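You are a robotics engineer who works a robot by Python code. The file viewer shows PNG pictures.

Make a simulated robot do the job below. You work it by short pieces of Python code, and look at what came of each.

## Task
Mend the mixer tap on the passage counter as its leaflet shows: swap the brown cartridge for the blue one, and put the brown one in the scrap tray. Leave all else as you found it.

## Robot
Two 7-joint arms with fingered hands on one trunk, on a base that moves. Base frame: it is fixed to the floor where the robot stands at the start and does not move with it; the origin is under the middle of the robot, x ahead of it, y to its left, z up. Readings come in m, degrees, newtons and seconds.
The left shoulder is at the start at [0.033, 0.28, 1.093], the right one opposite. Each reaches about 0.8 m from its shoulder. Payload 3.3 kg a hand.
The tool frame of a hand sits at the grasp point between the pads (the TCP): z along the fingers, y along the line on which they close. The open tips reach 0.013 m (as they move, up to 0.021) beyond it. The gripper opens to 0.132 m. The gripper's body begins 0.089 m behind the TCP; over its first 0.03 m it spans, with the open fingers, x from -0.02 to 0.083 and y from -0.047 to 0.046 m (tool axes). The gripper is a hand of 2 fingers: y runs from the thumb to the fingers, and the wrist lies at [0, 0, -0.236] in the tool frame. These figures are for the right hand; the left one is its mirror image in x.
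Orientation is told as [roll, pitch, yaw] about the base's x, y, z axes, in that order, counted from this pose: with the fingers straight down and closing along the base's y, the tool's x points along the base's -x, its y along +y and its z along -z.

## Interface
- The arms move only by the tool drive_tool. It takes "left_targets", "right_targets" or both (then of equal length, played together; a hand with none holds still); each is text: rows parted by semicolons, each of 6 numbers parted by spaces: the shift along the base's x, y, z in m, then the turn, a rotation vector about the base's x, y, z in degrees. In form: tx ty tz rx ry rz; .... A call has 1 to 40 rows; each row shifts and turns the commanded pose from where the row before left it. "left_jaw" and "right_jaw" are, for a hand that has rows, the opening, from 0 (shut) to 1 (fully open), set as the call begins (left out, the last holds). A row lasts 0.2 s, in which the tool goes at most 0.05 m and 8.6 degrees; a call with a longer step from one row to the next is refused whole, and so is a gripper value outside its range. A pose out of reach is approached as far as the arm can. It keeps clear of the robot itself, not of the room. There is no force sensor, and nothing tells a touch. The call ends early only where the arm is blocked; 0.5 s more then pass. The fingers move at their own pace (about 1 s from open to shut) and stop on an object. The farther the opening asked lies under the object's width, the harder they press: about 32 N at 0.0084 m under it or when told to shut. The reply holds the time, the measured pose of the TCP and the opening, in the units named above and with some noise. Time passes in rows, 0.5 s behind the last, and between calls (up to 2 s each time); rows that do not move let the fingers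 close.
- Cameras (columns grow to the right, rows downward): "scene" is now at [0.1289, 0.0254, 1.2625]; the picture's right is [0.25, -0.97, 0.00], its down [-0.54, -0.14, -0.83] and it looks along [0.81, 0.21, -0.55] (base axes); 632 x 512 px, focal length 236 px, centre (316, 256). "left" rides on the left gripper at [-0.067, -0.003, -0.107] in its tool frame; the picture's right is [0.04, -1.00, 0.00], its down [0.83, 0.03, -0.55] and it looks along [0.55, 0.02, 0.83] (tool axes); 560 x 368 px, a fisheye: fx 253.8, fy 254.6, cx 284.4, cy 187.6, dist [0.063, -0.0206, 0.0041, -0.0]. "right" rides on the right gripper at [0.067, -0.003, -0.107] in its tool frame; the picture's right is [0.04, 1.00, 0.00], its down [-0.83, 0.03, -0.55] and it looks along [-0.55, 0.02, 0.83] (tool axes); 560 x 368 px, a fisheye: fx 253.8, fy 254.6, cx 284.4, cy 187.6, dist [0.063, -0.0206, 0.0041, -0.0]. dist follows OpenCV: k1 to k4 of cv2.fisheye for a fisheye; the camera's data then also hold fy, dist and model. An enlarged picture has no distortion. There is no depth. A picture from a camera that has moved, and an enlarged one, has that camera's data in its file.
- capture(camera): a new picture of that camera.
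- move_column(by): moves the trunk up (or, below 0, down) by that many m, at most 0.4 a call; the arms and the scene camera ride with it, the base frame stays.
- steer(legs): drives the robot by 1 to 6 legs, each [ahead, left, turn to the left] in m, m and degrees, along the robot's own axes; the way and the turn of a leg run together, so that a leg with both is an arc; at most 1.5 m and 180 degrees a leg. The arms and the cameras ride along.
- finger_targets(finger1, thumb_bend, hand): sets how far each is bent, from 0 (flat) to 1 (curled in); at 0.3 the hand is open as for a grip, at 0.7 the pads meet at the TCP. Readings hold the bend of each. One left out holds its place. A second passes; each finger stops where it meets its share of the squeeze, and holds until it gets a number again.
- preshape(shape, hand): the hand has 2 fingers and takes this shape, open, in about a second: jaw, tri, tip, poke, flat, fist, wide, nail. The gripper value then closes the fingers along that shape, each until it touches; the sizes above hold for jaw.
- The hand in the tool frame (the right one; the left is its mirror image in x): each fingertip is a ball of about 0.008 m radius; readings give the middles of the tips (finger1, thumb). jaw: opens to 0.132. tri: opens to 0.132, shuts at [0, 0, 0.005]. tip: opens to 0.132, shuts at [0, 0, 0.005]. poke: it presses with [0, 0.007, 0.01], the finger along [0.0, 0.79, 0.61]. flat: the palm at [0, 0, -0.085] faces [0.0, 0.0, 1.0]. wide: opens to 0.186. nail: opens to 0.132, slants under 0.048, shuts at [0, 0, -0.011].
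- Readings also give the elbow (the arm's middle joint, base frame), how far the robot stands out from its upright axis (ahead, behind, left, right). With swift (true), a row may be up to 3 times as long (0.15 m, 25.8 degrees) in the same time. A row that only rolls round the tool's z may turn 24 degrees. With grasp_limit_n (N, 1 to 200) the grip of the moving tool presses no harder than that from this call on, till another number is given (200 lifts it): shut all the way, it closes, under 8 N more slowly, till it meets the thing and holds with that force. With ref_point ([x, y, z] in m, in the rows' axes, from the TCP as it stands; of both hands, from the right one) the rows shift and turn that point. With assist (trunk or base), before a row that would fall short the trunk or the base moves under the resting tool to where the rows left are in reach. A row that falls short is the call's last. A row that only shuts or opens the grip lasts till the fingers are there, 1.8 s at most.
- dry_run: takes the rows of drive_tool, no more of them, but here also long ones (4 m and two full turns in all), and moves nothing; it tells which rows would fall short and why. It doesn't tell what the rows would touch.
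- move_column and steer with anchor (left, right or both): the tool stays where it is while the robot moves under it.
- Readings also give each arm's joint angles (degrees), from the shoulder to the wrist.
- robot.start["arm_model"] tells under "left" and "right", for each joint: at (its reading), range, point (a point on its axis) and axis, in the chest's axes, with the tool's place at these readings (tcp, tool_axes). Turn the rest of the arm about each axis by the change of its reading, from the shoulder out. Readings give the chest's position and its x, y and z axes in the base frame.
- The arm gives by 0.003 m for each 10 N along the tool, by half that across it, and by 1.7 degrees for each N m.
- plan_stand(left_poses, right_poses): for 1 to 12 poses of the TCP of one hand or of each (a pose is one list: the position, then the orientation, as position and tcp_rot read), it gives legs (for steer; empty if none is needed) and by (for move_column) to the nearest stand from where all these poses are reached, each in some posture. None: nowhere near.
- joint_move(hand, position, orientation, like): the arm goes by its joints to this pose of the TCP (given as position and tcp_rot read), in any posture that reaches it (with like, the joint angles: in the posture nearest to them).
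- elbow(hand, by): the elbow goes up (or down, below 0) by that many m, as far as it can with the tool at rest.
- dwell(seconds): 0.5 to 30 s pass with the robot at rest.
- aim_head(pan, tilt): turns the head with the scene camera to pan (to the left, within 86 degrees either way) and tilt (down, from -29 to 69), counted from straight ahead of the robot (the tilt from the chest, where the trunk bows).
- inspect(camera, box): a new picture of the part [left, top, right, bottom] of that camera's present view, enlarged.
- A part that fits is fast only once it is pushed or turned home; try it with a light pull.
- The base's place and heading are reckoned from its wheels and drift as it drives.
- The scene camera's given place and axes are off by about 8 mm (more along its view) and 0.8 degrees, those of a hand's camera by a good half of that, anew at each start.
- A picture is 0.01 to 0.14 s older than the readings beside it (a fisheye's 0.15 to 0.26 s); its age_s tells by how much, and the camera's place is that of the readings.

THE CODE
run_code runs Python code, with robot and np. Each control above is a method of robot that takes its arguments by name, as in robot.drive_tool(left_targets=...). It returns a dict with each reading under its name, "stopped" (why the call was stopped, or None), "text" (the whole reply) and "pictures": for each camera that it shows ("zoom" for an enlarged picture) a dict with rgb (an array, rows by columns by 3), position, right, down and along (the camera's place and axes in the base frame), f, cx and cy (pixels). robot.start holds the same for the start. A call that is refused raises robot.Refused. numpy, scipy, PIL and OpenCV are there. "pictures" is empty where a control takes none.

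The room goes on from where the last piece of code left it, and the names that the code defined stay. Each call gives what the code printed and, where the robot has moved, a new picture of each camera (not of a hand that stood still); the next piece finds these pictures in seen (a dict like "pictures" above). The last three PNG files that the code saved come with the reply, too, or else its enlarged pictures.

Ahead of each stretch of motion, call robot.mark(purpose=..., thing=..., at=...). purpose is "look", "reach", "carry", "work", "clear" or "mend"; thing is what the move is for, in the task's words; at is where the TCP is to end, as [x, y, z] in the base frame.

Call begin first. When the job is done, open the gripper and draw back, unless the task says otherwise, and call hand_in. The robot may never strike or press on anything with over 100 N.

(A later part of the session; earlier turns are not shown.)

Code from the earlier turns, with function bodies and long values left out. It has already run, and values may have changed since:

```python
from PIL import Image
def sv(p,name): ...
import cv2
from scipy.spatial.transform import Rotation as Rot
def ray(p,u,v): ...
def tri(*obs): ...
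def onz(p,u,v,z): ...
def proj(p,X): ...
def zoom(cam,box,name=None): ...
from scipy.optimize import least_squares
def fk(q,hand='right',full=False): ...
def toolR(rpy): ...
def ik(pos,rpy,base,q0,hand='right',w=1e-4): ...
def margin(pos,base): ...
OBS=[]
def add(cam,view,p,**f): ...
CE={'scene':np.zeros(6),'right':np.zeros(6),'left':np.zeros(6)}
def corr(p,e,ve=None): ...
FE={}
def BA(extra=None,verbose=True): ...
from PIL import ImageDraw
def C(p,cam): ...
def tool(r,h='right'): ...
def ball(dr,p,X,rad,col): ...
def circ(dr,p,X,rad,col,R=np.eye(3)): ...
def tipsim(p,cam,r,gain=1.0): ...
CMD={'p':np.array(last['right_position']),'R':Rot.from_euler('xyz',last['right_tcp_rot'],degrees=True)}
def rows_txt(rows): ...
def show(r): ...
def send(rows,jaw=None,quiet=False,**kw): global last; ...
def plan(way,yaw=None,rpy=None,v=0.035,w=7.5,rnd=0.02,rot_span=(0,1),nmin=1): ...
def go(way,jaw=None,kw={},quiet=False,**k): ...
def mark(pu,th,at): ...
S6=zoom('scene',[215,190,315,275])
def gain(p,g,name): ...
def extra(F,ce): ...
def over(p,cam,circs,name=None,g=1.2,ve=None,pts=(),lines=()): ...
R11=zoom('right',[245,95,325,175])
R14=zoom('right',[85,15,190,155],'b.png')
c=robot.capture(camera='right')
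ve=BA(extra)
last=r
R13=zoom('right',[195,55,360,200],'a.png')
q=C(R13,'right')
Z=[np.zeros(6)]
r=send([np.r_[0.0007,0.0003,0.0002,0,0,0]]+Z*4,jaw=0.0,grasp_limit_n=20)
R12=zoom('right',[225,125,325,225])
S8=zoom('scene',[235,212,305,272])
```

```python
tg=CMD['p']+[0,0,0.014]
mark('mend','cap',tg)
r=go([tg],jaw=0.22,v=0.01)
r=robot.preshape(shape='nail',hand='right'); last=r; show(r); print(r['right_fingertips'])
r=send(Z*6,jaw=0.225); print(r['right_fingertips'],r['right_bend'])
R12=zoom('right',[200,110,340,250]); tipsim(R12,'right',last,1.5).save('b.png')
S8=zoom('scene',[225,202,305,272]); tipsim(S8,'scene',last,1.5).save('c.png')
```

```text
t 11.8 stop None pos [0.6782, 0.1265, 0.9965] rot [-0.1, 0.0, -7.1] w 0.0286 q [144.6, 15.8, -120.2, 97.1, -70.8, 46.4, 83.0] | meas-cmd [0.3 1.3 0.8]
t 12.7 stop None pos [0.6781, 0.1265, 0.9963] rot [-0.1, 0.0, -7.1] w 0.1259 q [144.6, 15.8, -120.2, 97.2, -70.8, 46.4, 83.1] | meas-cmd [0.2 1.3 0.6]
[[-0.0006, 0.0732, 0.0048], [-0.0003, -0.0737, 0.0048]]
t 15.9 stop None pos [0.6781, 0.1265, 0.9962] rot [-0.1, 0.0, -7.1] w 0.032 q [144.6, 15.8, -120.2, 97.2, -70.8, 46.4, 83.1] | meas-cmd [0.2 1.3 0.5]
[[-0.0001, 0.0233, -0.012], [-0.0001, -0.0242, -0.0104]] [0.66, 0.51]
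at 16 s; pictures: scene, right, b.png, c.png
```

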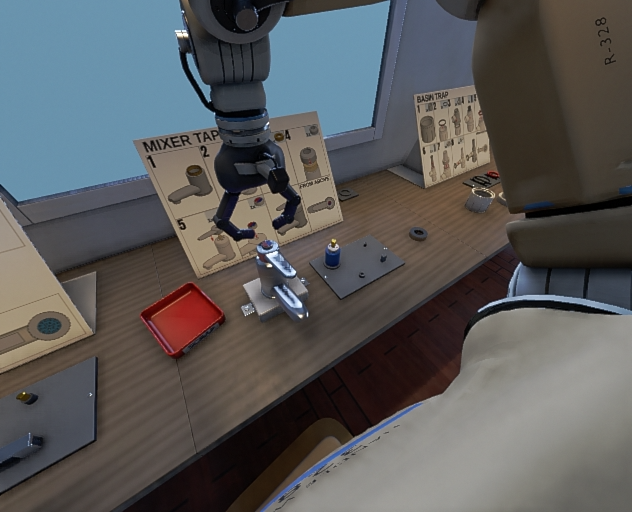

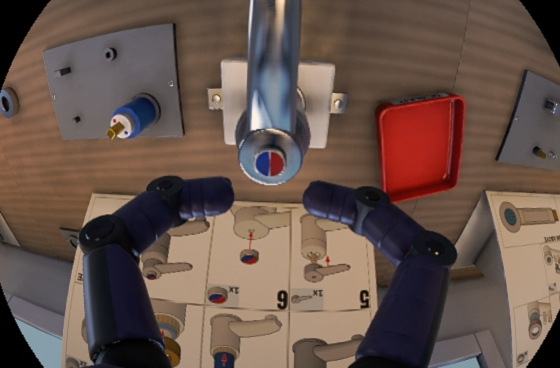

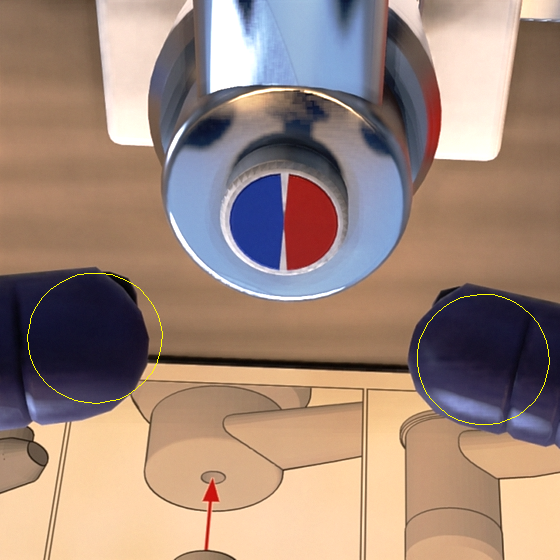

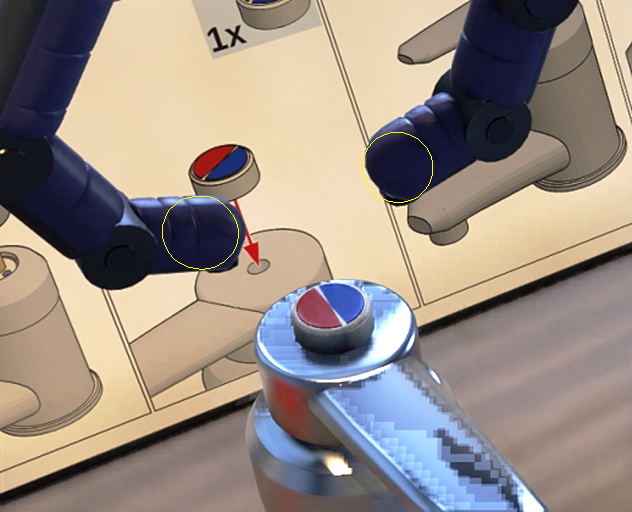

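```python
OBS[:]=[o for o in OBS if o[3] not in('tipF2','tipT2','dF2','dT2','pF2')]
add('right','r4',R12,cap=(284,221),tipT4=(85,342),tipF4=(478,355)); add('scene','s4',S8,cap=(332,305),tipF4=(206,232),tipT4=(400,164))
t,A=tool(last); TIE={'tipF4':t+A@last['right_fingertips'][0],'tipT4':t+A@last['right_fingertips'][1]}
R13=zoom('right',[195,55,360,200],'a.png'); R14=zoom('right',[85,15,190,155],'b.png')
S9=zoom('scene',[228,215,268,250]); gain(S9,2.2,'c.png')
for p in (R13,R14):
    q=C(p,'right'); print({k:proj(q,FE[k]).round(1) for k in ('cap','tsL','tsR','ring','screwL','red','blue','stem','cNL','cFL')})
```

```text
{'cap': array([261.5, 413.4]), 'tsL': array([476.3, 223.1]), 'tsR': array([ 87.9, 204.4]), 'ring': array([-374.4,  -25.7]), 'screwL': array([-75.1, 135.1]), 'red': array([-292.9,  250.7]), 'blue': array([-237.9,  297.5]), 'stem': array([-306.1,  295.6]), 'cNL': array([-100.7, -114.1]), 'cFL': array([-16.9, 322. ])}
{'cap': array([743.4, 585.2]), 'tsL': array([923.8, 425.4]), 'tsR': array([597.7, 409.7]), 'ring': array([209.5, 216.6]), 'screwL': array([460.8, 351.6]), 'red': array([278. , 448.6]), 'blue': array([324.1, 487.9]), 'stem': array([266.8, 486.3]), 'cNL': array([439.3, 142.3]), 'cFL': array([509.7, 508.5])}
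at 16 s; pictures: a.png, b.png, c.png
```

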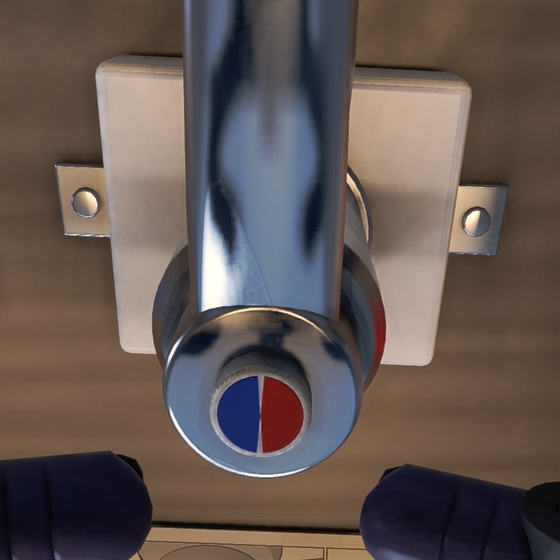

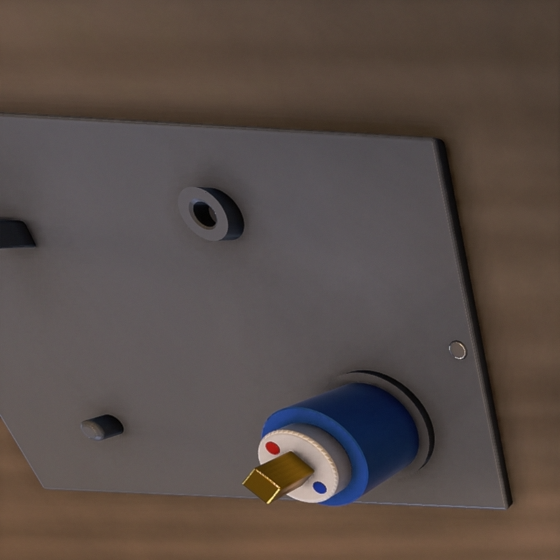

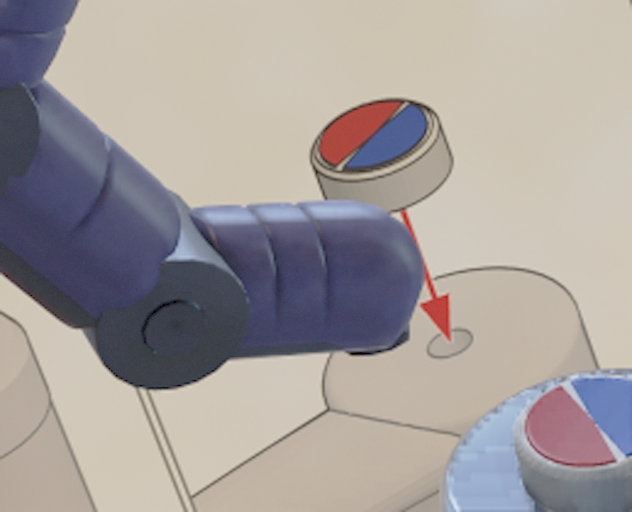

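```python
add('right','r4',R13,tsL=(476,221),tsR=(85,202))
add('right','r4',R14,ring=(204,214),screwL=(457,350),red=(272,448),blue=(320,487),stem=(261,485),cNL=(436,139),cFL=(507,507),peg=(90,429),cFR=(44,489))
add('right','r4',R12,nailF4=(445,292)); add('scene','s4',S9,nailF4=(405,338))
ve=BA(extra); print(TIE)
for k,v in ve.items(): print(k,(v[:3]*1000).round(1),np.degrees(v[3:]).round(2))
```

```text
cost 24.824394921844004 274 odo [-0.0027 -0.0007  0.0012]
scene [-1.9  2.4 -5. ] [ 0.86 -0.01 -0.04] +- [1.7 1.4 1.6] [0.16 0.2  0.14]
right [ 7.  -1.   1.7] [ 0.07  0.12 -0.17] +- [0.8 0.8 1.2] [0.13 0.14 0.16]
blue [ 0.6754 -0.0264  0.8851] [1.2 1.2 1.5]
cFL [0.7077 0.009  0.8291] [1.3 1.1 1.6]
cFR [ 0.6829 -0.1888  0.8291] [1.6 1.8 1.7]
cNL [0.5799 0.0254 0.8289] [1.  1.  1.6]
cNR [ 0.5549 -0.1718  0.8291] [1.4 1.7 1.7]
cap [0.6782 0.1241 0.9744] [0.9 0.8 1.1]
nailF4 [0.6763 0.1456 0.9999] [0.9 0.7 1.1]
peg [ 0.6584 -0.1402  0.8401] [1.4 1.6 1.6]
red [ 0.6611 -0.0356  0.8851] [1.2 1.2 1.5]
ring [ 0.5941 -0.0566  0.8379] [1.2 1.3 1.6]
screwL [0.6433 0.0106 0.8307] [1.1 1.1 1.6]
screwR [ 0.6194 -0.1738  0.8306] [1.4 1.7 1.6]
sq [ 0.5935 -0.1318  0.8507] [1.3 1.5 1.6]
stem [ 0.6681 -0.0308  0.9031] [1.2 1.2 1.4]
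tipF4 [0.6806 0.1488 1.0078] [0.8 0.7 0.8]
tipT4 [0.6754 0.1021 1.007 ] [0.8 0.8 0.8]
tsL [0.6864 0.1911 0.8281] [1.1 0.8 1.7]
tsR [0.6694 0.0578 0.8281] [1.1 1.  1.7]
{'tipF4': array([0.6811, 0.1496, 1.0082]), 'tipT4': array([0.6752, 0.1025, 1.0066])}
r0 [-0.1 -0.1  0.1] [-0.02  0.01 -0.01]
r1 [-0.2 -0.5  0. ] [-0.06  0.03 -0.02]
r2 [-0.   0.2 -0.1] [0.01 0.03 0.02]
r3 [0.1 0.1 0.1] [ 0.01 -0.03  0.02]
r4 [ 0.3  0.3 -0.1] [ 0.05 -0.03  0.  ]
s0 [0.1 0.1 0.1] [ 0.03 -0.05  0.02]
s1 [-0.1  0.   0.1] [-0.01  0.02 -0.03]
s2 [0. 0. 0.] [ 0.   -0.01  0.01]
s3 [-0.1 -0.  -0.1] [ 0.    0.03 -0.01]
s4 [-0.  0. -0.] [0.01 0.01 0.01]
at 16 s; pictures: none, as the robot has not moved
```

```python
tg=CMD['p']+[0.0009,-0.0009,-0.0325]
mark('reach','cap',tg)
r=send(plan([[tg[0],tg[1],tg[2]+0.02],tg],v=0.009)+Z*2,jaw=0.185); print(r['right_fingertips'],r['right_bend'])
R12=zoom('right',[215,140,325,240]); tipsim(R12,'right',last,1.5).save('b.png')
S8=zoom('scene',[238,222,298,272]); gain(S8,1.8,'c.png')
```

```text
t 17.4 stop None pos [0.6792, 0.1234, 0.9624] rot [-0.1, 0.0, -7.1] w 0.0223 q [140.3, 17.6, -119.5, 100.8, -68.8, 40.8, 86.4] | meas-cmd [ 0.4 -0.9 -0.8]
[[-0.0001, 0.02, -0.0107], [-0.0002, -0.0197, -0.011]] [0.68, 0.52]
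at 17 s; pictures: scene, right, b.png, c.png
```

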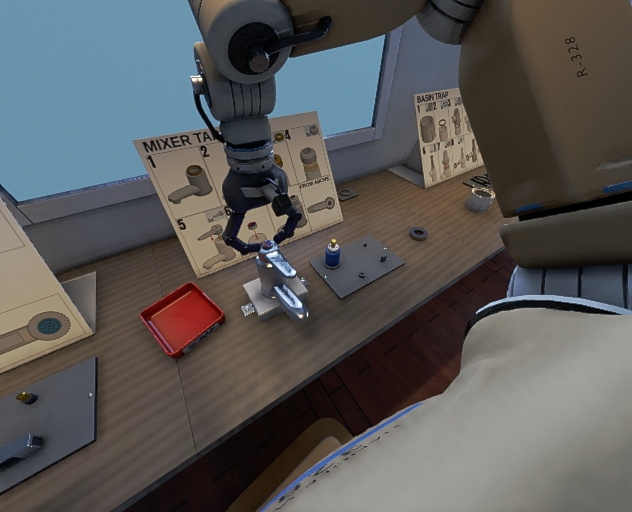

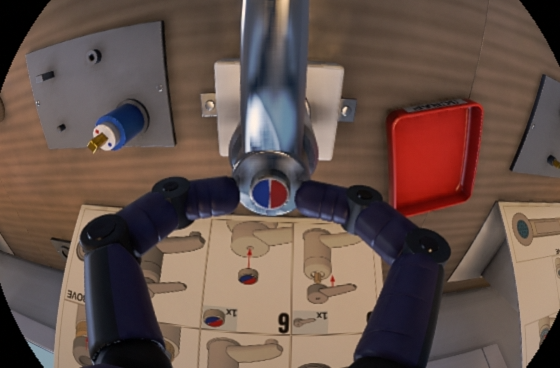

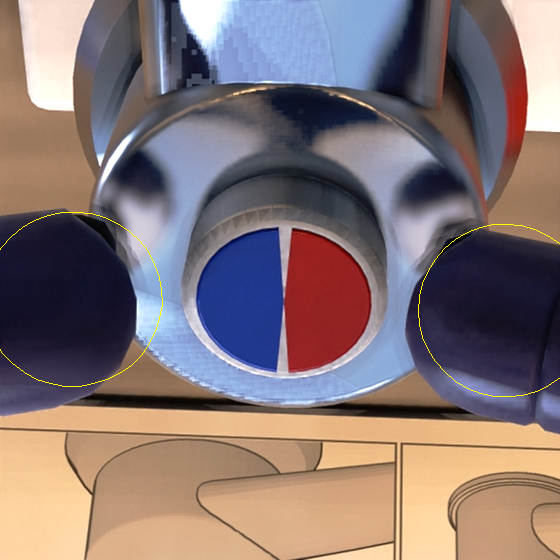

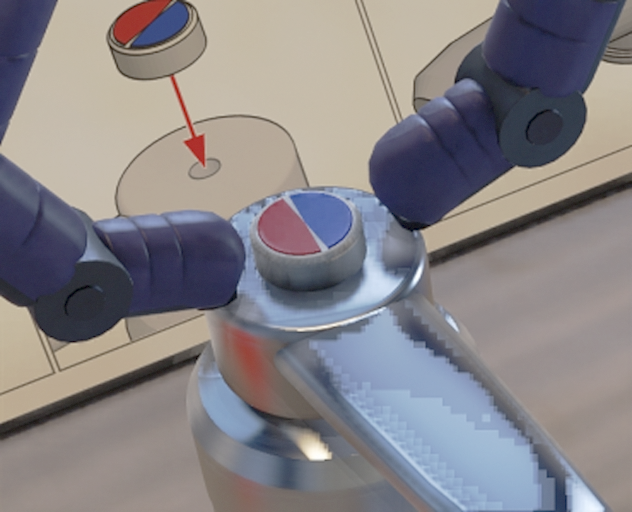

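```python
mark('reach','cap',CMD['p']+[-0.0005,0.001,-0.0003])
r=send([np.r_[-0.0005,0.001,-0.0003,0,0,0]]+Z*3,jaw=0.0,grasp_limit_n=12); print(r['right_fingertips'],r['right_bend'])
R12=zoom('right',[215,140,325,240]); tipsim(R12,'right',last,1.5).save('b.png')
S8=zoom('scene',[238,222,298,272]); gain(S8,1.8,'c.png')
```

```text
t 18.7 stop None pos [0.6771, 0.1247, 0.9633] rot [0.0, 0.0, -7.1] w 0.014 q [140.3, 17.4, -119.3, 100.8, -68.8, 40.8, 86.5] | meas-cmd [-1.2 -0.6  0.4]
[[0.0003, 0.0145, -0.0115], [0.0001, -0.0157, -0.0113]] [0.72, 0.55]
at 19 s; pictures: scene, right, b.png, c.png
```

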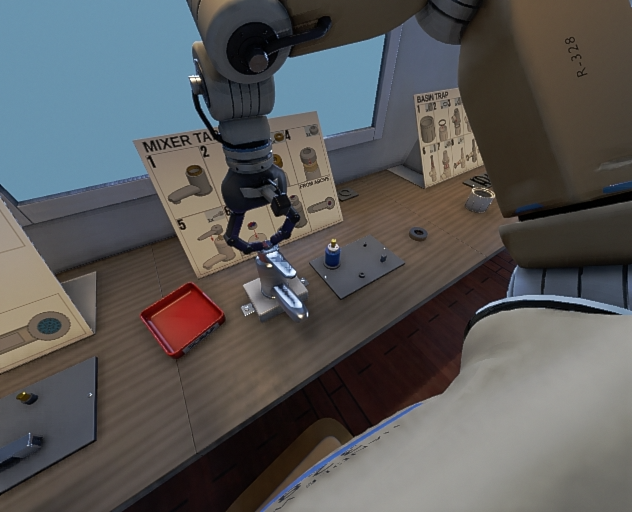

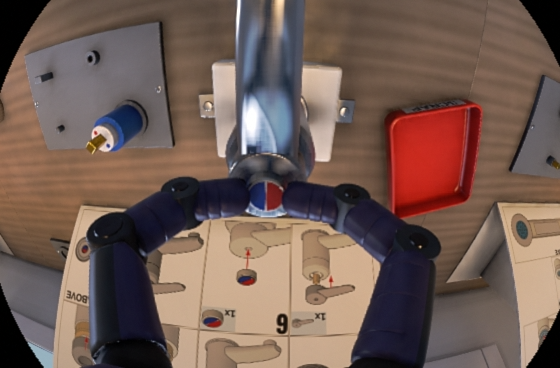

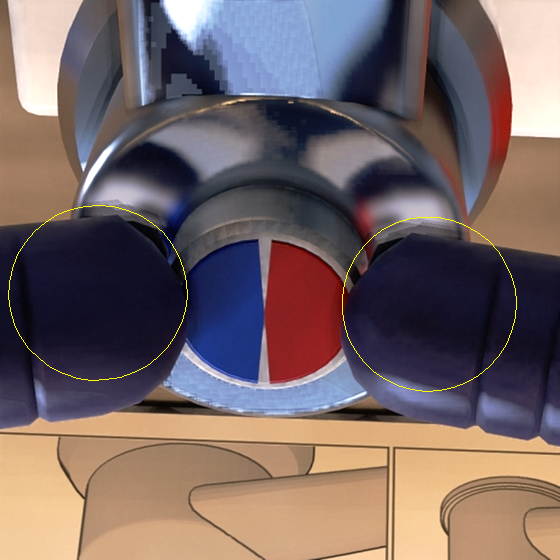

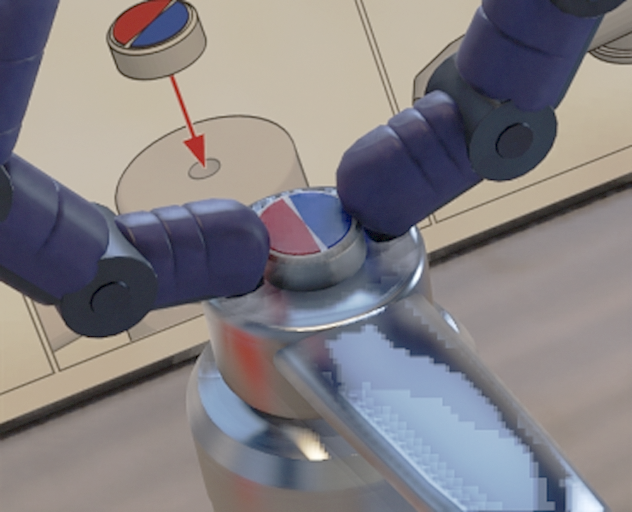

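```python
print('grip pose',CMD['p'],last['right_position']); CAPGRIP=CMD['p'].copy()
tg=CMD['p']+[0,0,0.024]
mark('work','cap',tg)
r=send(plan([tg],v=0.005)+Z*2); print(r['right_fingertips'],r['right_bend'])
R12=zoom('right',[215,130,325,240]); gain(R12,1.5,'b.png')
S8=zoom('scene',[232,205,302,265]); gain(S8,1.8,'c.png')
```

```text
grip pose [0.6783 0.1253 0.9629] [0.6771, 0.1247, 0.9633]
t 20.7 stop None pos [0.6773, 0.1246, 0.9867] rot [-0.1, 0.0, -7.1] w 0.0 q [142.9, 16.5, -119.4, 98.1, -71.0, 44.4, 83.8] | meas-cmd [-1.  -0.7 -0.2]
[[0.0004, 0.0044, -0.0119], [0.0003, -0.0072, -0.0121]] [0.76, 0.87]
at 21 s; pictures: scene, right, b.png, c.png
```

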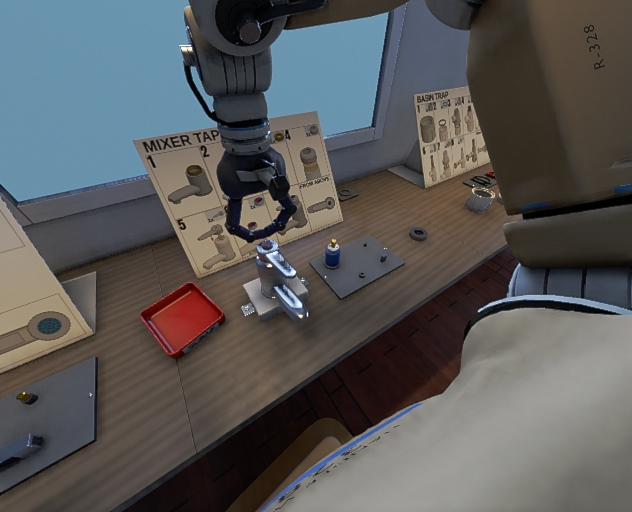

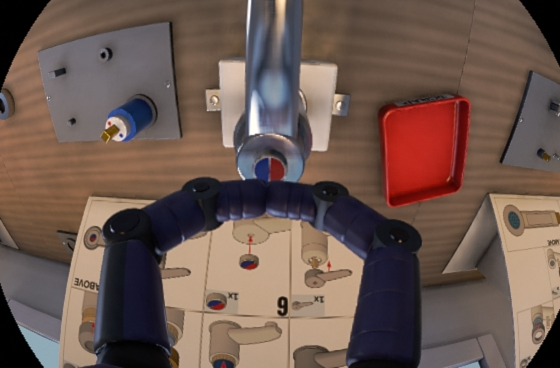

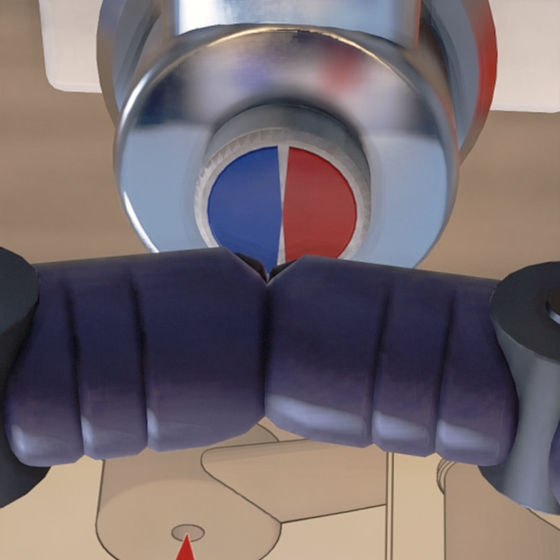

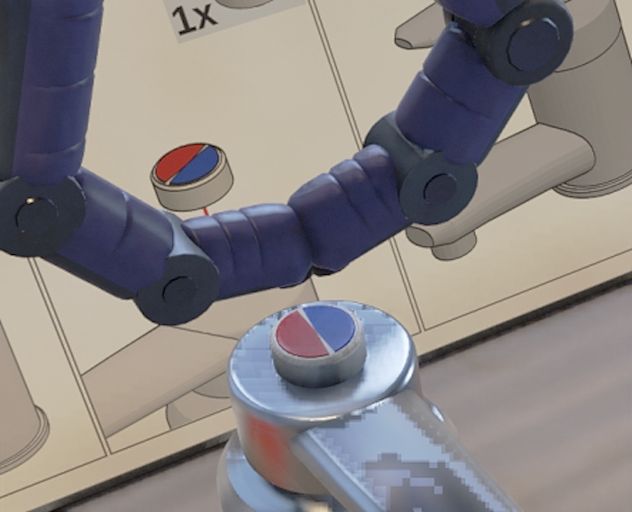

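```python
tg=CAPGRIP+[0.0003,0,-0.0022]
mark('mend','cap',tg)
r=send(Z*1+plan([tg],v=0.007)+Z*1,jaw=0.19); print(r['right_fingertips'],r['right_bend'])
r=send(Z*3,jaw=0.0,grasp_limit_n=200); print(r['right_fingertips'],r['right_bend'])
R12=zoom('right',[215,140,325,240]); gain(R12,1.8,'b.png')
S8=zoom('scene',[245,228,291,266]); gain(S8,1.8,'c.png')
```

```text
t 23.1 stop None pos [0.6781, 0.1256, 0.9618] rot [0.0, 0.0, -7.2] w 0.0248 q [139.6, 17.7, -118.8, 100.8, -69.4, 40.1, 86.4] | meas-cmd [-0.5  0.3  1.1]
[[-0.0007, 0.0209, -0.0111], [-0.0004, -0.0207, -0.0119]] [0.68, 0.51]
t 24.2 stop None pos [0.6775, 0.1273, 0.9612] rot [0.0, 0.0, -7.1] w 0.0163 q [139.5, 17.7, -118.7, 100.8, -69.3, 40.1, 86.5] | meas-cmd [-1.1  2.   0.5]
[[0.0003, 0.0137, -0.0118], [-0.0003, -0.0176, -0.0117]] [0.72, 0.54]
at 24 s; pictures: scene, right, b.png, c.png
```

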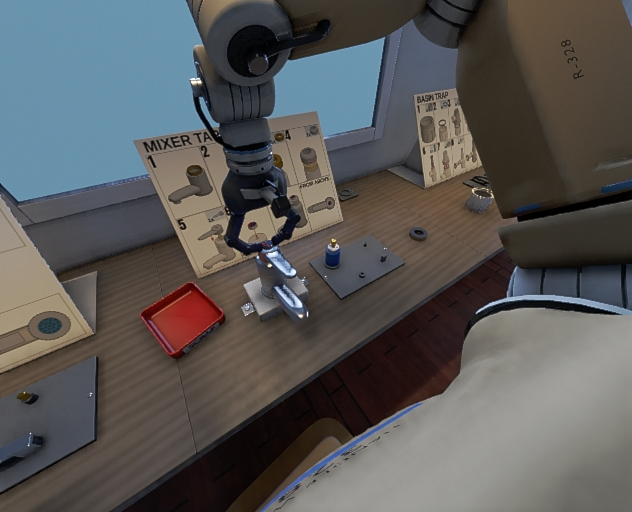

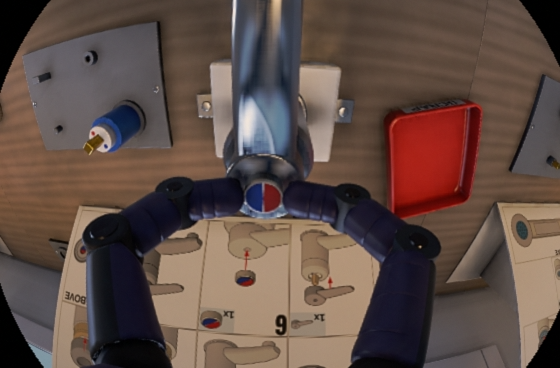

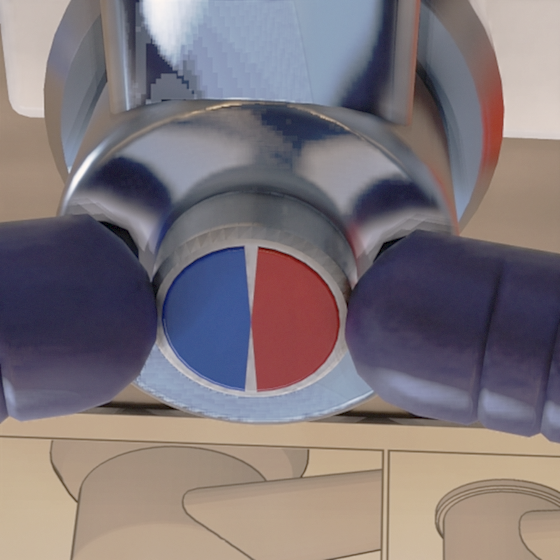

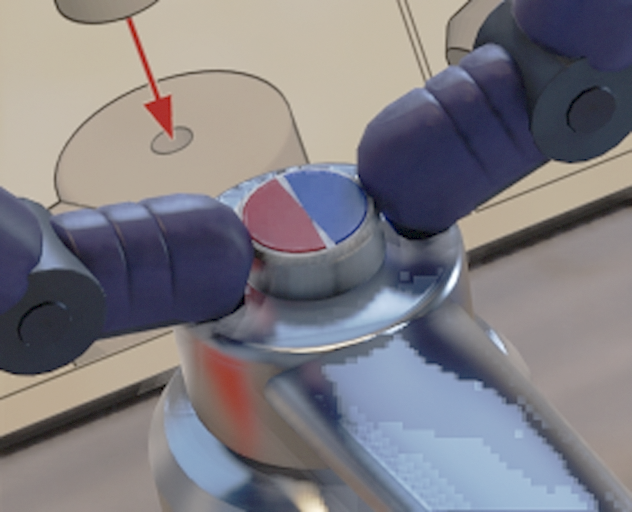

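```python
print('grip pose',CMD['p'],last['right_position']); CAPGRIP=CMD['p'].copy()
tg=CMD['p']+[0,0,0.024]
mark('work','cap',tg)
r=send(Z*1+[np.r_[0,0,0.008,0,0,0]]*3+Z*2); print(r['right_fingertips'],r['right_bend'])
R12=zoom('right',[215,130,325,240]); gain(R12,1.5,'b.png')
S8=zoom('scene',[232,205,302,265]); gain(S8,1.8,'c.png')
```

```text
grip pose [0.6786 0.1253 0.9607] [0.6775, 0.1273, 0.9612]
t 25.6 stop None pos [0.677, 0.1248, 0.9832] rot [-0.1, 0.0, -7.1] w 0.0118 q [142.2, 16.7, -118.6, 98.2, -71.6, 43.8, 83.8] | meas-cmd [-1.6 -0.5 -1.5]
[[-0.0006, 0.0139, -0.0109], [0.0001, -0.0162, -0.0123]] [0.72, 0.55]
at 26 s; pictures: scene, right, b.png, c.png
```

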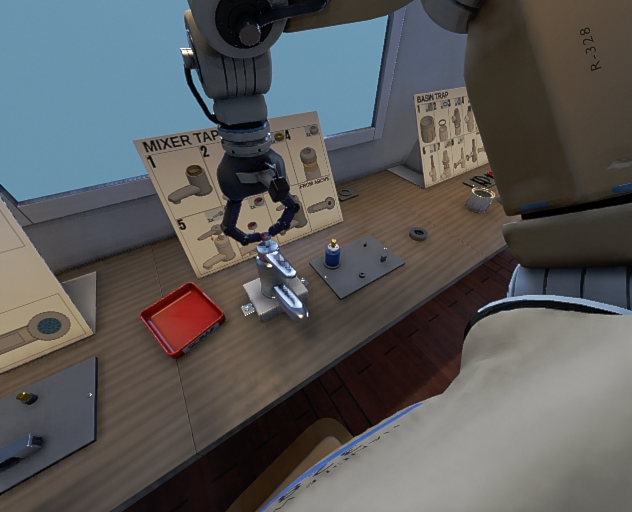

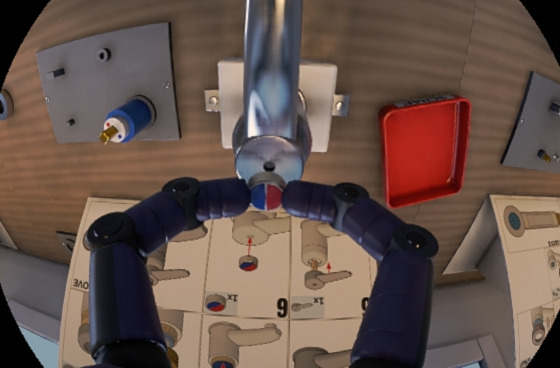

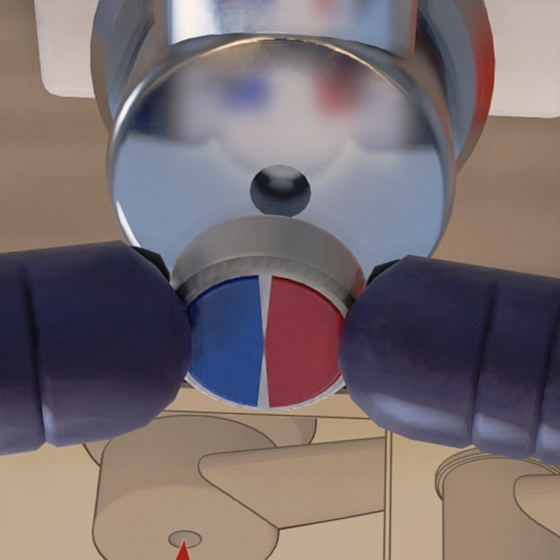

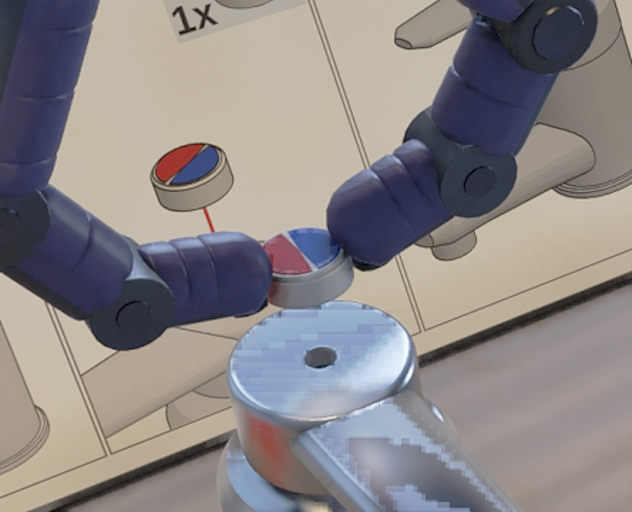

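```python
Sz=zoom('scene',[252,226,280,250]); gain(Sz,1.3,'a.png')
Rz=zoom('right',[240,150,295,215]); gain(Rz,1.5,'b.png')
qr=C(R12,'right'); qs=C(S8,'scene')
print('hole',tri((qr,280,191),(qs,320,357)))
X,e=tri((qr,265,341),(qs,305,251)); print('cap top',X,e); t,A=tool(last); print(A.T@(X-t))
print(tri((qr,265,274),(qs,317,271)),tri((qr,264,407),(qs,291,234)))
```

```text
hole (array([0.6758, 0.1255, 0.9698]), [0.0, 0.0])
cap top [0.675  0.1253 0.9982] [0.0005, 0.0005]
[ 0.0021  0.0002 -0.015 ]
(array([0.6686, 0.1263, 0.9976]), [0.0002, 0.0002]) (array([0.6831, 0.124 , 0.9969]), [0.0007, 0.0007])
at 26 s; pictures: a.png, b.png
```

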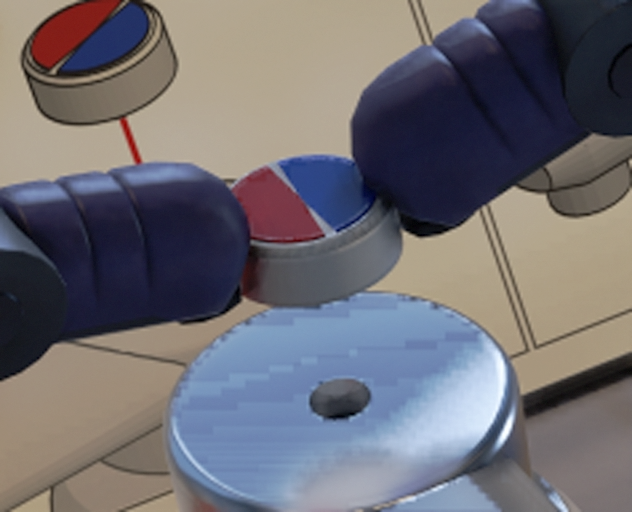

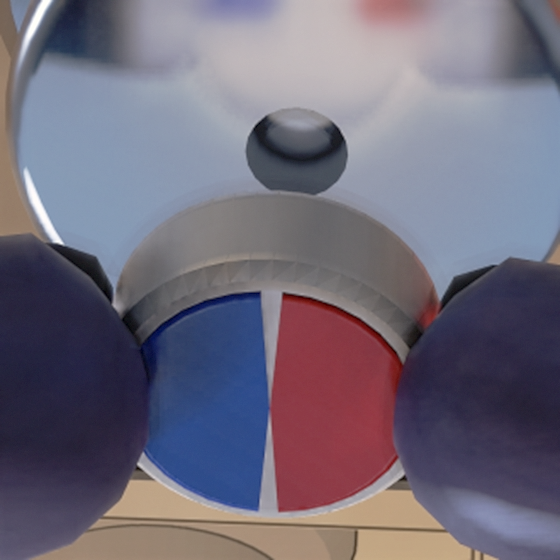

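```python
R13=zoom('right',[195,55,360,200],'a.png'); R14=zoom('right',[85,15,190,155],'b.png')
for p in (R13,R14):
    q=C(p,'right'); print({k:proj(q,FE[k]).round(1) for k in ('cap','tsL','tsR','ring','screwL','red','blue','stem','cNL','cFL')})
print(proj(qr,FE['cap']-[0,0,0.007]),proj(qs,FE['cap']-[0,0,0.007]),proj(qs,FE['cap']))
print(S8['position'],S8['along'],S6['position'],S6['along'])
S3b=zoom('scene',[225,230,330,330],'c.png'); q=C(S3b,'scene');print({k:proj(q,FE[k]).round(1) for k in ('tsL','tsR','screwL','red','blue')})
```

```text
{'cap': array([250.8, 448.8]), 'tsL': array([479.6, 232.3]), 'tsR': array([ 73.7, 213.7]), 'ring': array([-418.3,  -26. ]), 'screwL': array([-98.7, 142.3]), 'red': array([-332.3,  265.8]), 'blue': array([-272.6,  314.3]), 'stem': array([-348.5,  314. ]), 'cNL': array([-129.4, -120. ]), 'cFL': array([-34.6, 335.8])}
{'cap': array([734.4, 615. ]), 'tsL': array([926.6, 433.2]), 'tsR': array([585.7, 417.5]), 'ring': array([172.7, 216.3]), 'screwL': array([441. , 357.6]), 'red': array([244.8, 461.3]), 'blue': array([295., 502.]), 'stem': array([231.2, 501.7]), 'cNL': array([415.2, 137.4]), 'cFL': array([494.8, 520.1])}
[270.6771 201.0326] [321.2793 356.4275] [316.4445 330.9273]
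[0.391  0.2525 1.2439] [ 0.5383 -0.4547 -0.7095] [0.3908 0.2526 1.2443] [ 0.5384 -0.4548 -0.7095]
{'tsL': array([160. , 403.8]), 'tsR': array([447.8, 264.2]), 'screwL': array([566., 243.]), 'red': array([620.9,  88.7]), 'blue': array([583.8,  81.1])}
at 26 s; pictures: a.png, b.png, c.png
```

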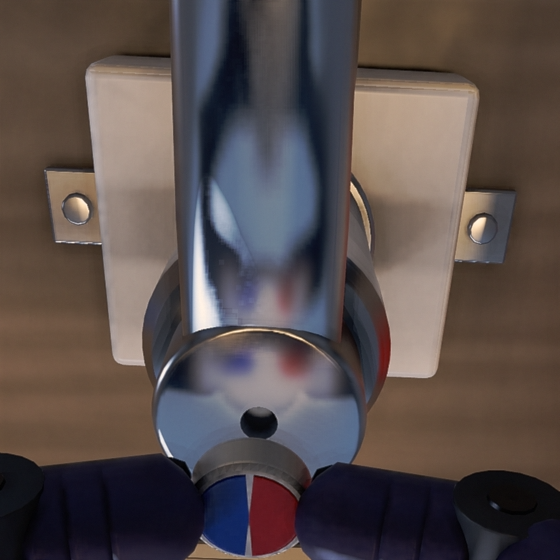

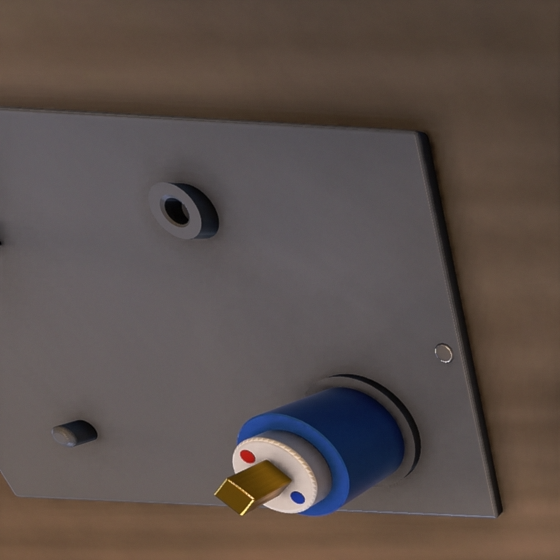

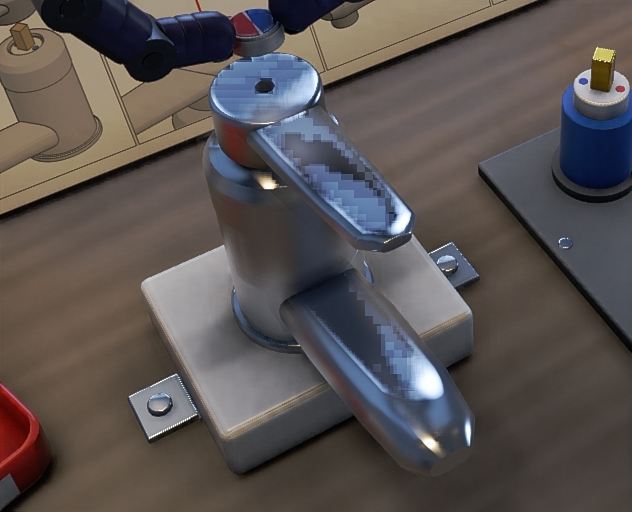

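```python
ring=FE['ring']
tg=np.array([ring[0]+0.002,ring[1],0.853])
way=[CMD['p']+[0,0,0.012],[0.655,0.06,0.995],[tg[0]+0.005,tg[1]+0.015,0.91],tg]
rows=plan(way,v=0.03,rnd=0.04)
print(len(rows),robot.dry_run(right_targets=rows_txt(rows))['text'])
mark('carry','cap',tg)
r=send(rows+Z*2); print(r['right_fingertips'],r['right_bend'])
R12=zoom('right',[230,135,305,220]); gain(R12,1.5,'a.png')
c=proj(C(robot.capture(camera='scene')['pictures']['scene'],'scene'),ring+[0,0,0.012])
S8=zoom('scene',[c[0]-20,c[1]-16,c[0]+20,c[1]+16]); gain(S8,1.8,'b.png')
c=proj(robot.capture(camera='left')['pictures']['left'],ring+[0,0,0.012]); print(c)
try: L8=zoom('left',[c[0]-12,c[1]-12,min(560,c[0]+12),c[1]+12]); gain(L8,1.8,'c.png')
except Exception as e: print(e)
```

```text
13 every row is in reach
right fingertips at the last pose, as now bent (base frame): [[0.597, -0.043, 0.864], [0.593, -0.073, 0.865]]
t 29.5 stop None pos [0.5952, -0.0556, 0.8527] rot [0.0, 0.0, -7.1] w 0.0115 q [142.2, 55.5, -136.6, 129.9, -70.7, 16.8, 73.6] | meas-cmd [-0.9  1.  -0.3]
[[-0.0003, 0.0135, -0.0108], [0.0001, -0.0162, -0.0123]] [0.72, 0.55]
[575.8533 123.2407]
564 is not a number from 0 to 560
at 30 s; pictures: scene, right, a.png, b.png
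```

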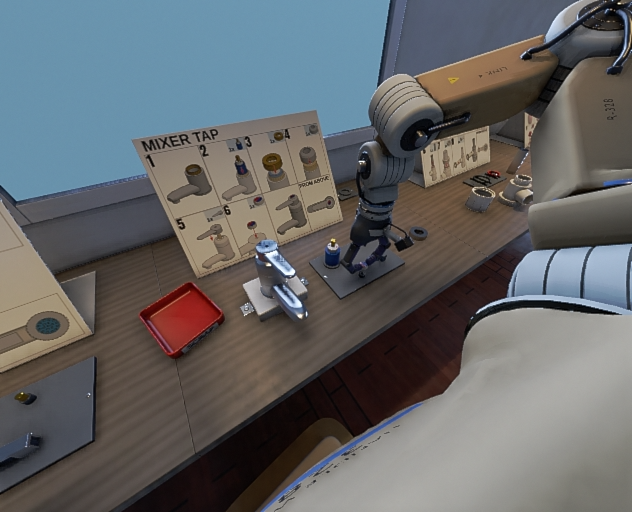

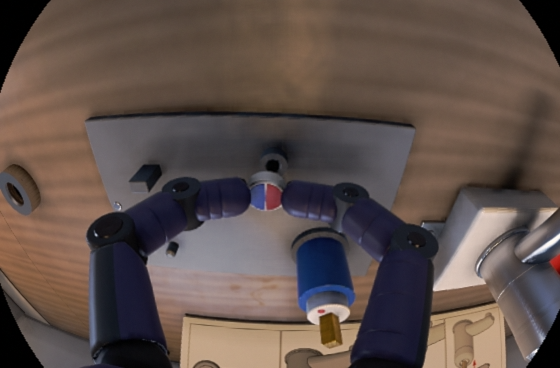

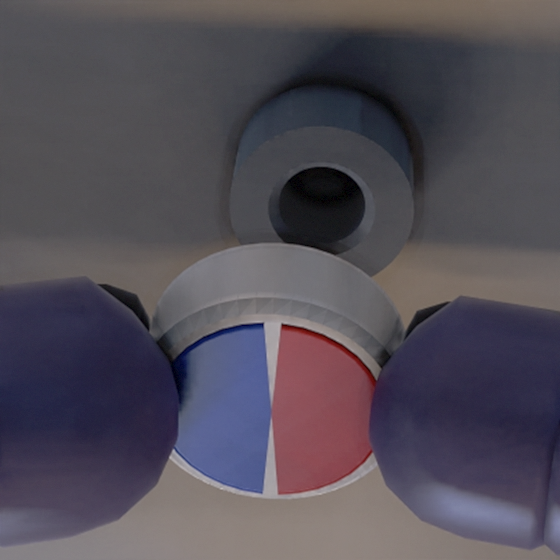

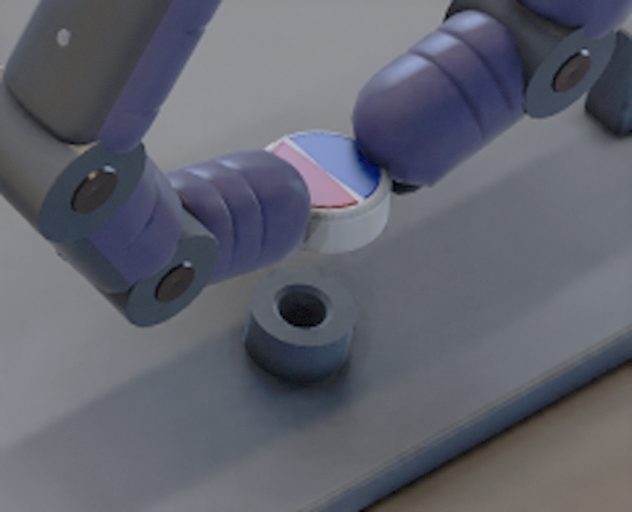

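```python
def anchor(p,cam,X,u,v):
    q=C(p,cam); o,d=ray(q,u,v); X=np.array(X); w=X-o; q['position']=o+(w-d*(w@d)); return q
print(tri((C(R12,'right'),322,204),(C(S8,'scene'),302,304)), ring)
qr=anchor(R12,'right',ring,322,204); qs=anchor(S8,'scene',ring,302,304)
print('shifts',qr['position']-C(R12,'right')['position'],qs['position']-C(S8,'scene')['position'])
X,e=tri((qr,272,410),(qs,323,169)); print('cap top',X,e,'rel',X-ring); t,A=tool(last); print(A.T@(X-t))
# tilt from the outline
def over2(q,p,circs,name,g=1.5,lines=()):
    im=Image.fromarray(np.clip(255*(p['rgb']/255.)**(1/g),0,255).astype(np.uint8)); dr=ImageDraw.Draw(im)
    cols=[(255,255,0),(0,255,0),(255,0,255),(0,255,255),(255,128,0),(255,255,255)]
    for i,c in enumerate(circs): circ(dr,q,c[0],c[1],cols[i%6],c[2] if len(c)>2 else np.eye(3))
    for Ls in lines: dr.line([tuple(proj(q,X)) for X in Ls],fill=(255,255,0))
    im.save(name)
Rt=Rot.from_euler('yz',[6,-7],degrees=True).as_matrix()
cs=[(X,0.0076,Rt),(X-Rt[:,2]*0.007,0.0094,Rt),(X-Rt[:,2]*0.0015,0.0094,Rt),(ring,0.008),(ring,0.0036),(X-Rt[:,2]*0.013,0.003,Rt)]
over2(qr,R12,cs,'a.png'); over2(qs,S8,cs,'b.png')
```

```text
(array([ 0.5937, -0.0558,  0.8387]), [0.0005, 0.0005]) [ 0.5941 -0.0566  0.8379]
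shifts [ 0.0004 -0.0007  0.0003] [-0.0004 -0.0001 -0.0001]
cap top [ 0.5974 -0.0597  0.8619] [0.0002, 0.0002] rel [ 0.0033 -0.0031  0.024 ]
[-0.0027 -0.0038 -0.0092]
at 30 s; pictures: a.png, b.png
```

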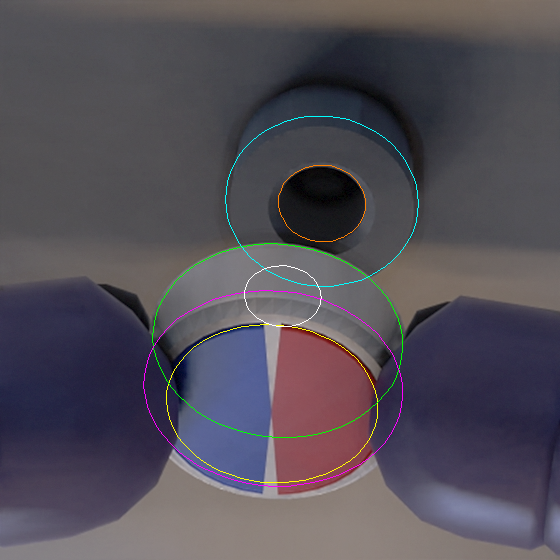

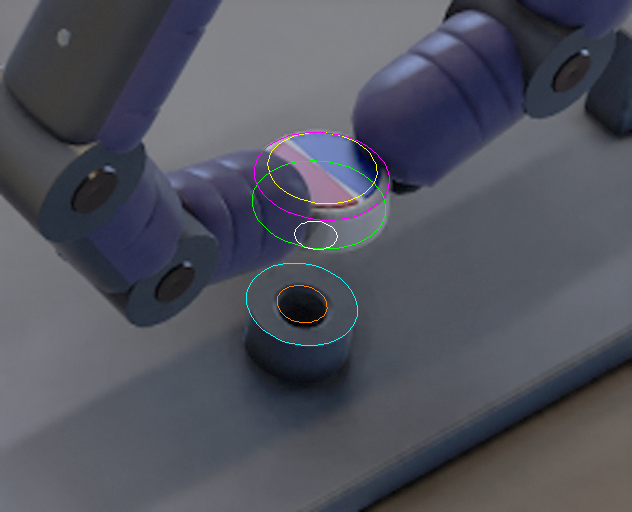

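```python
def colmask(p):
    a=p['rgb'].astype(float); r_,g_,b_=a[...,0],a[...,1],a[...,2]
    return (r_>1.7*g_)&(r_>35)&(r_>1.25*b_),(b_>1.6*r_)&(b_>50)&(g_>1.1*r_)
def edgepts(p,c,rmin,rmax,angs,mask):
    out=[]
    for t in np.radians(angs):
        rr=np.arange(rmin,rmax,0.5); u=c[0]+rr*np.cos(t); v=c[1]+rr*np.sin(t)
        m=cv2.remap(mask.astype(np.float32),u.astype(np.float32)[None],v.astype(np.float32)[None],cv2.INTER_LINEAR)[0]>0.5
        if m[0] and not m[-1]:
            i=np.argmin(m); out.append((u[i],v[i]))
    return np.array(out)
rm,bm=colmask(R11); e=edgepts(R11,(270,337),50,110,np.arange(0,360,8),rm|bm)
q=corr(R11,CE['right'],ve['r2']); P=np.array([onz(q,u,v,FE['cap'][2]) for u,v in e]); rad=np.linalg.norm(P[:,:2]-FE['cap'][:2],axis=1); print(len(e),np.median(rad),rad.std())
rc=np.median(rad)
t,A=tool(last); q=C(R12,'right'); o,d=ray(q,272,410); print('cam in tool',A.T@(o-t),A.T@d, [A.T@(o+d*s-t) for s in (0.112,0.116,0.12)])
rm,bm=colmask(R12); e=edgepts(R12,(272,410),50,125,np.r_[np.arange(45,135,5),np.arange(215,325,5)],rm|bm); print(len(e))
def circres(q,e,c,n,r):
    out=[]
    for u,v in e:
        o,d=ray(q,u,v); X=o+d*((c-o)@n)/(d@n); out.append(np.linalg.norm(X-c)-r)
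    return np.array(out)
def nrm(a,b): n=np.array([a,b,1.]); return n/np.linalg.norm(n)
def f(x):
    c=x[:3];n=nrm(*x[3:5])
    return np.r_[circres(qr,e,c,n,rc)/5e-5,(proj(qr,c)-[272,412])/2,(proj(qs,c)-[323,169])/4,(x[4]+0.12*x[3])/0.03]
s=least_squares(f,np.r_[X,0.1,0],x_scale=[1e-3]*3+[.02]*2,loss='soft_l1'); print(s.x[:3],np.degrees(s.x[3:]),s.cost,'rel',s.x[:3]-ring,A.T@(s.x[:3]-t),proj(qs,s.x[:3]))
```

```text
43 0.00798632204194777 0.0003811979011072891
cam in tool [ 0.0668  0.0027 -0.1052] [-0.5836 -0.0493  0.8106] [array([ 0.0014, -0.0028, -0.0144]), array([-0.0009, -0.003 , -0.0112]), array([-0.0032, -0.0032, -0.008 ])]
35
[ 0.5976 -0.0596  0.8624] [ 4.5599 -0.0153] 11.896507643340833 rel [ 0.0035 -0.003   0.0244] [-0.0029 -0.0037 -0.0097] [321.5212 165.0311]
at 30 s; pictures: none, as the robot has not moved
```

```python
tg=CMD['p']+[-0.0018,0.0029,-0.0165]
mark('carry','cap',tg)
r=send(plan([[tg[0],tg[1],tg[2]+0.011],tg],v=0.005,rnd=0.003)+Z*2); print(r['right_fingertips'],r['right_bend'])
R12=zoom('right',[230,135,305,220]); gain(R12,1.5,'a.png')
def szoom(X,w=20,name=None,g=1.6):
    c=proj(C(robot.capture(camera='scene')['pictures']['scene'],'scene'),X); p=zoom('scene',[c[0]-w,c[1]-w*.81,c[0]+w,c[1]+w*.81])
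    if name: gain(p,g,name)
    return p
S8=szoom(ring+[0,0,0.008],20,'b.png')
```

```text
t 31.0 stop None pos [0.5934, -0.0541, 0.8371] rot [-0.1, 0.0, -7.2] w 0.0115 q [137.8, 56.1, -134.8, 130.2, -70.6, 13.5, 74.3] | meas-cmd [-0.9 -0.4  0.6]
[[-0.0003, 0.0135, -0.0108], [0.0001, -0.0162, -0.0123]] [0.72, 0.55]
at 31 s; pictures: scene, right, a.png, b.png
```

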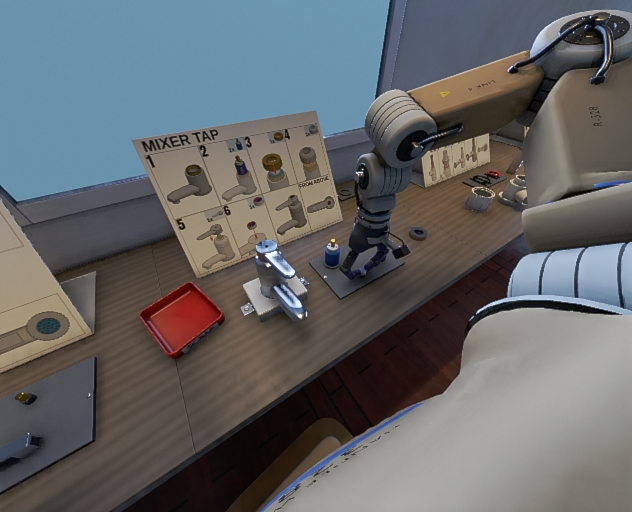

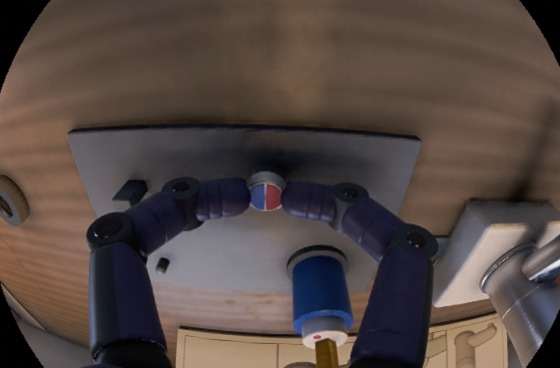

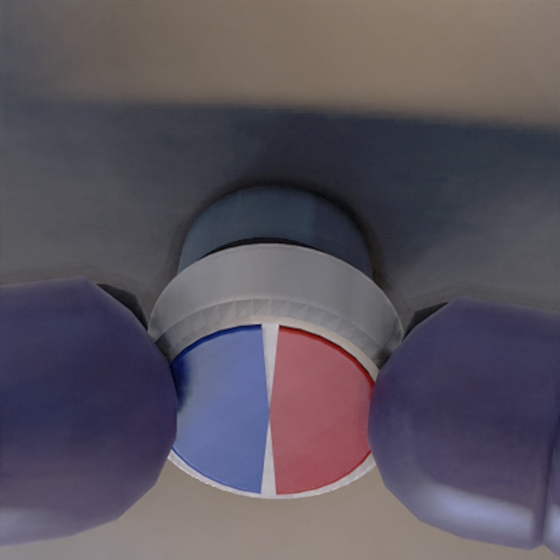

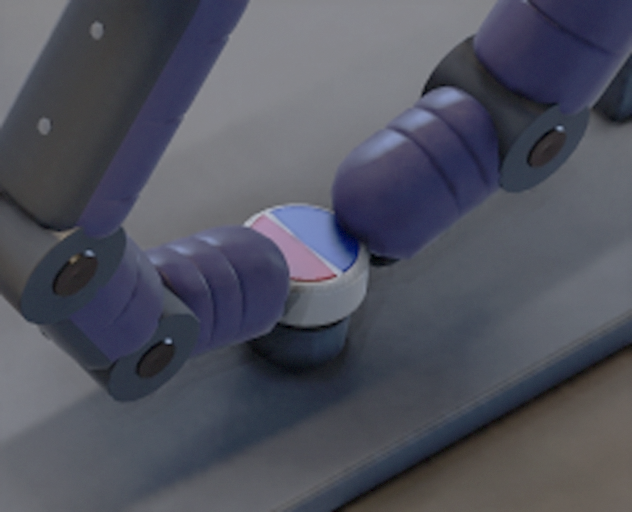

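```python
mark('carry','cap',CMD['p']+[0,0,-0.0015])
r=send([np.r_[0,0,-0.0015,0,0,0]]); CAPREST=CMD['p'].copy(); print(CAPREST)
tg=CMD['p']+[0,0,0.055]
mark('clear','cap',tg)
r=send(Z*2+plan([tg],v=0.02)+Z*2,jaw=0.25)
R15=zoom('right',[235,95,315,175]); gain(R15,1.5,'a.png')
R16=zoom('right',[95,95,215,215]); gain(R16,1.8,'b.png')
S8=szoom(ring+[0,0,0.008],20,'c.png')
```

```text
t 31.6 stop None pos [0.5945, -0.0538, 0.8366] rot [-0.1, 0.0, -7.2] w 0.0114 q [137.4, 56.1, -134.9, 130.2, -70.4, 13.0, 74.3] | meas-cmd [ 0.2 -0.1  1.6]
[ 0.5943 -0.0537  0.835 ]
t 34.2 stop None pos [0.5939, -0.054, 0.89] rot [0.0, 0.0, -7.1] w 0.0324 q [145.8, 55.8, -130.7, 129.7, -76.7, 23.6, 73.7] | meas-cmd [-0.4 -0.3 -0. ]
at 34 s; pictures: scene, right, a.png, b.png, c.png
```

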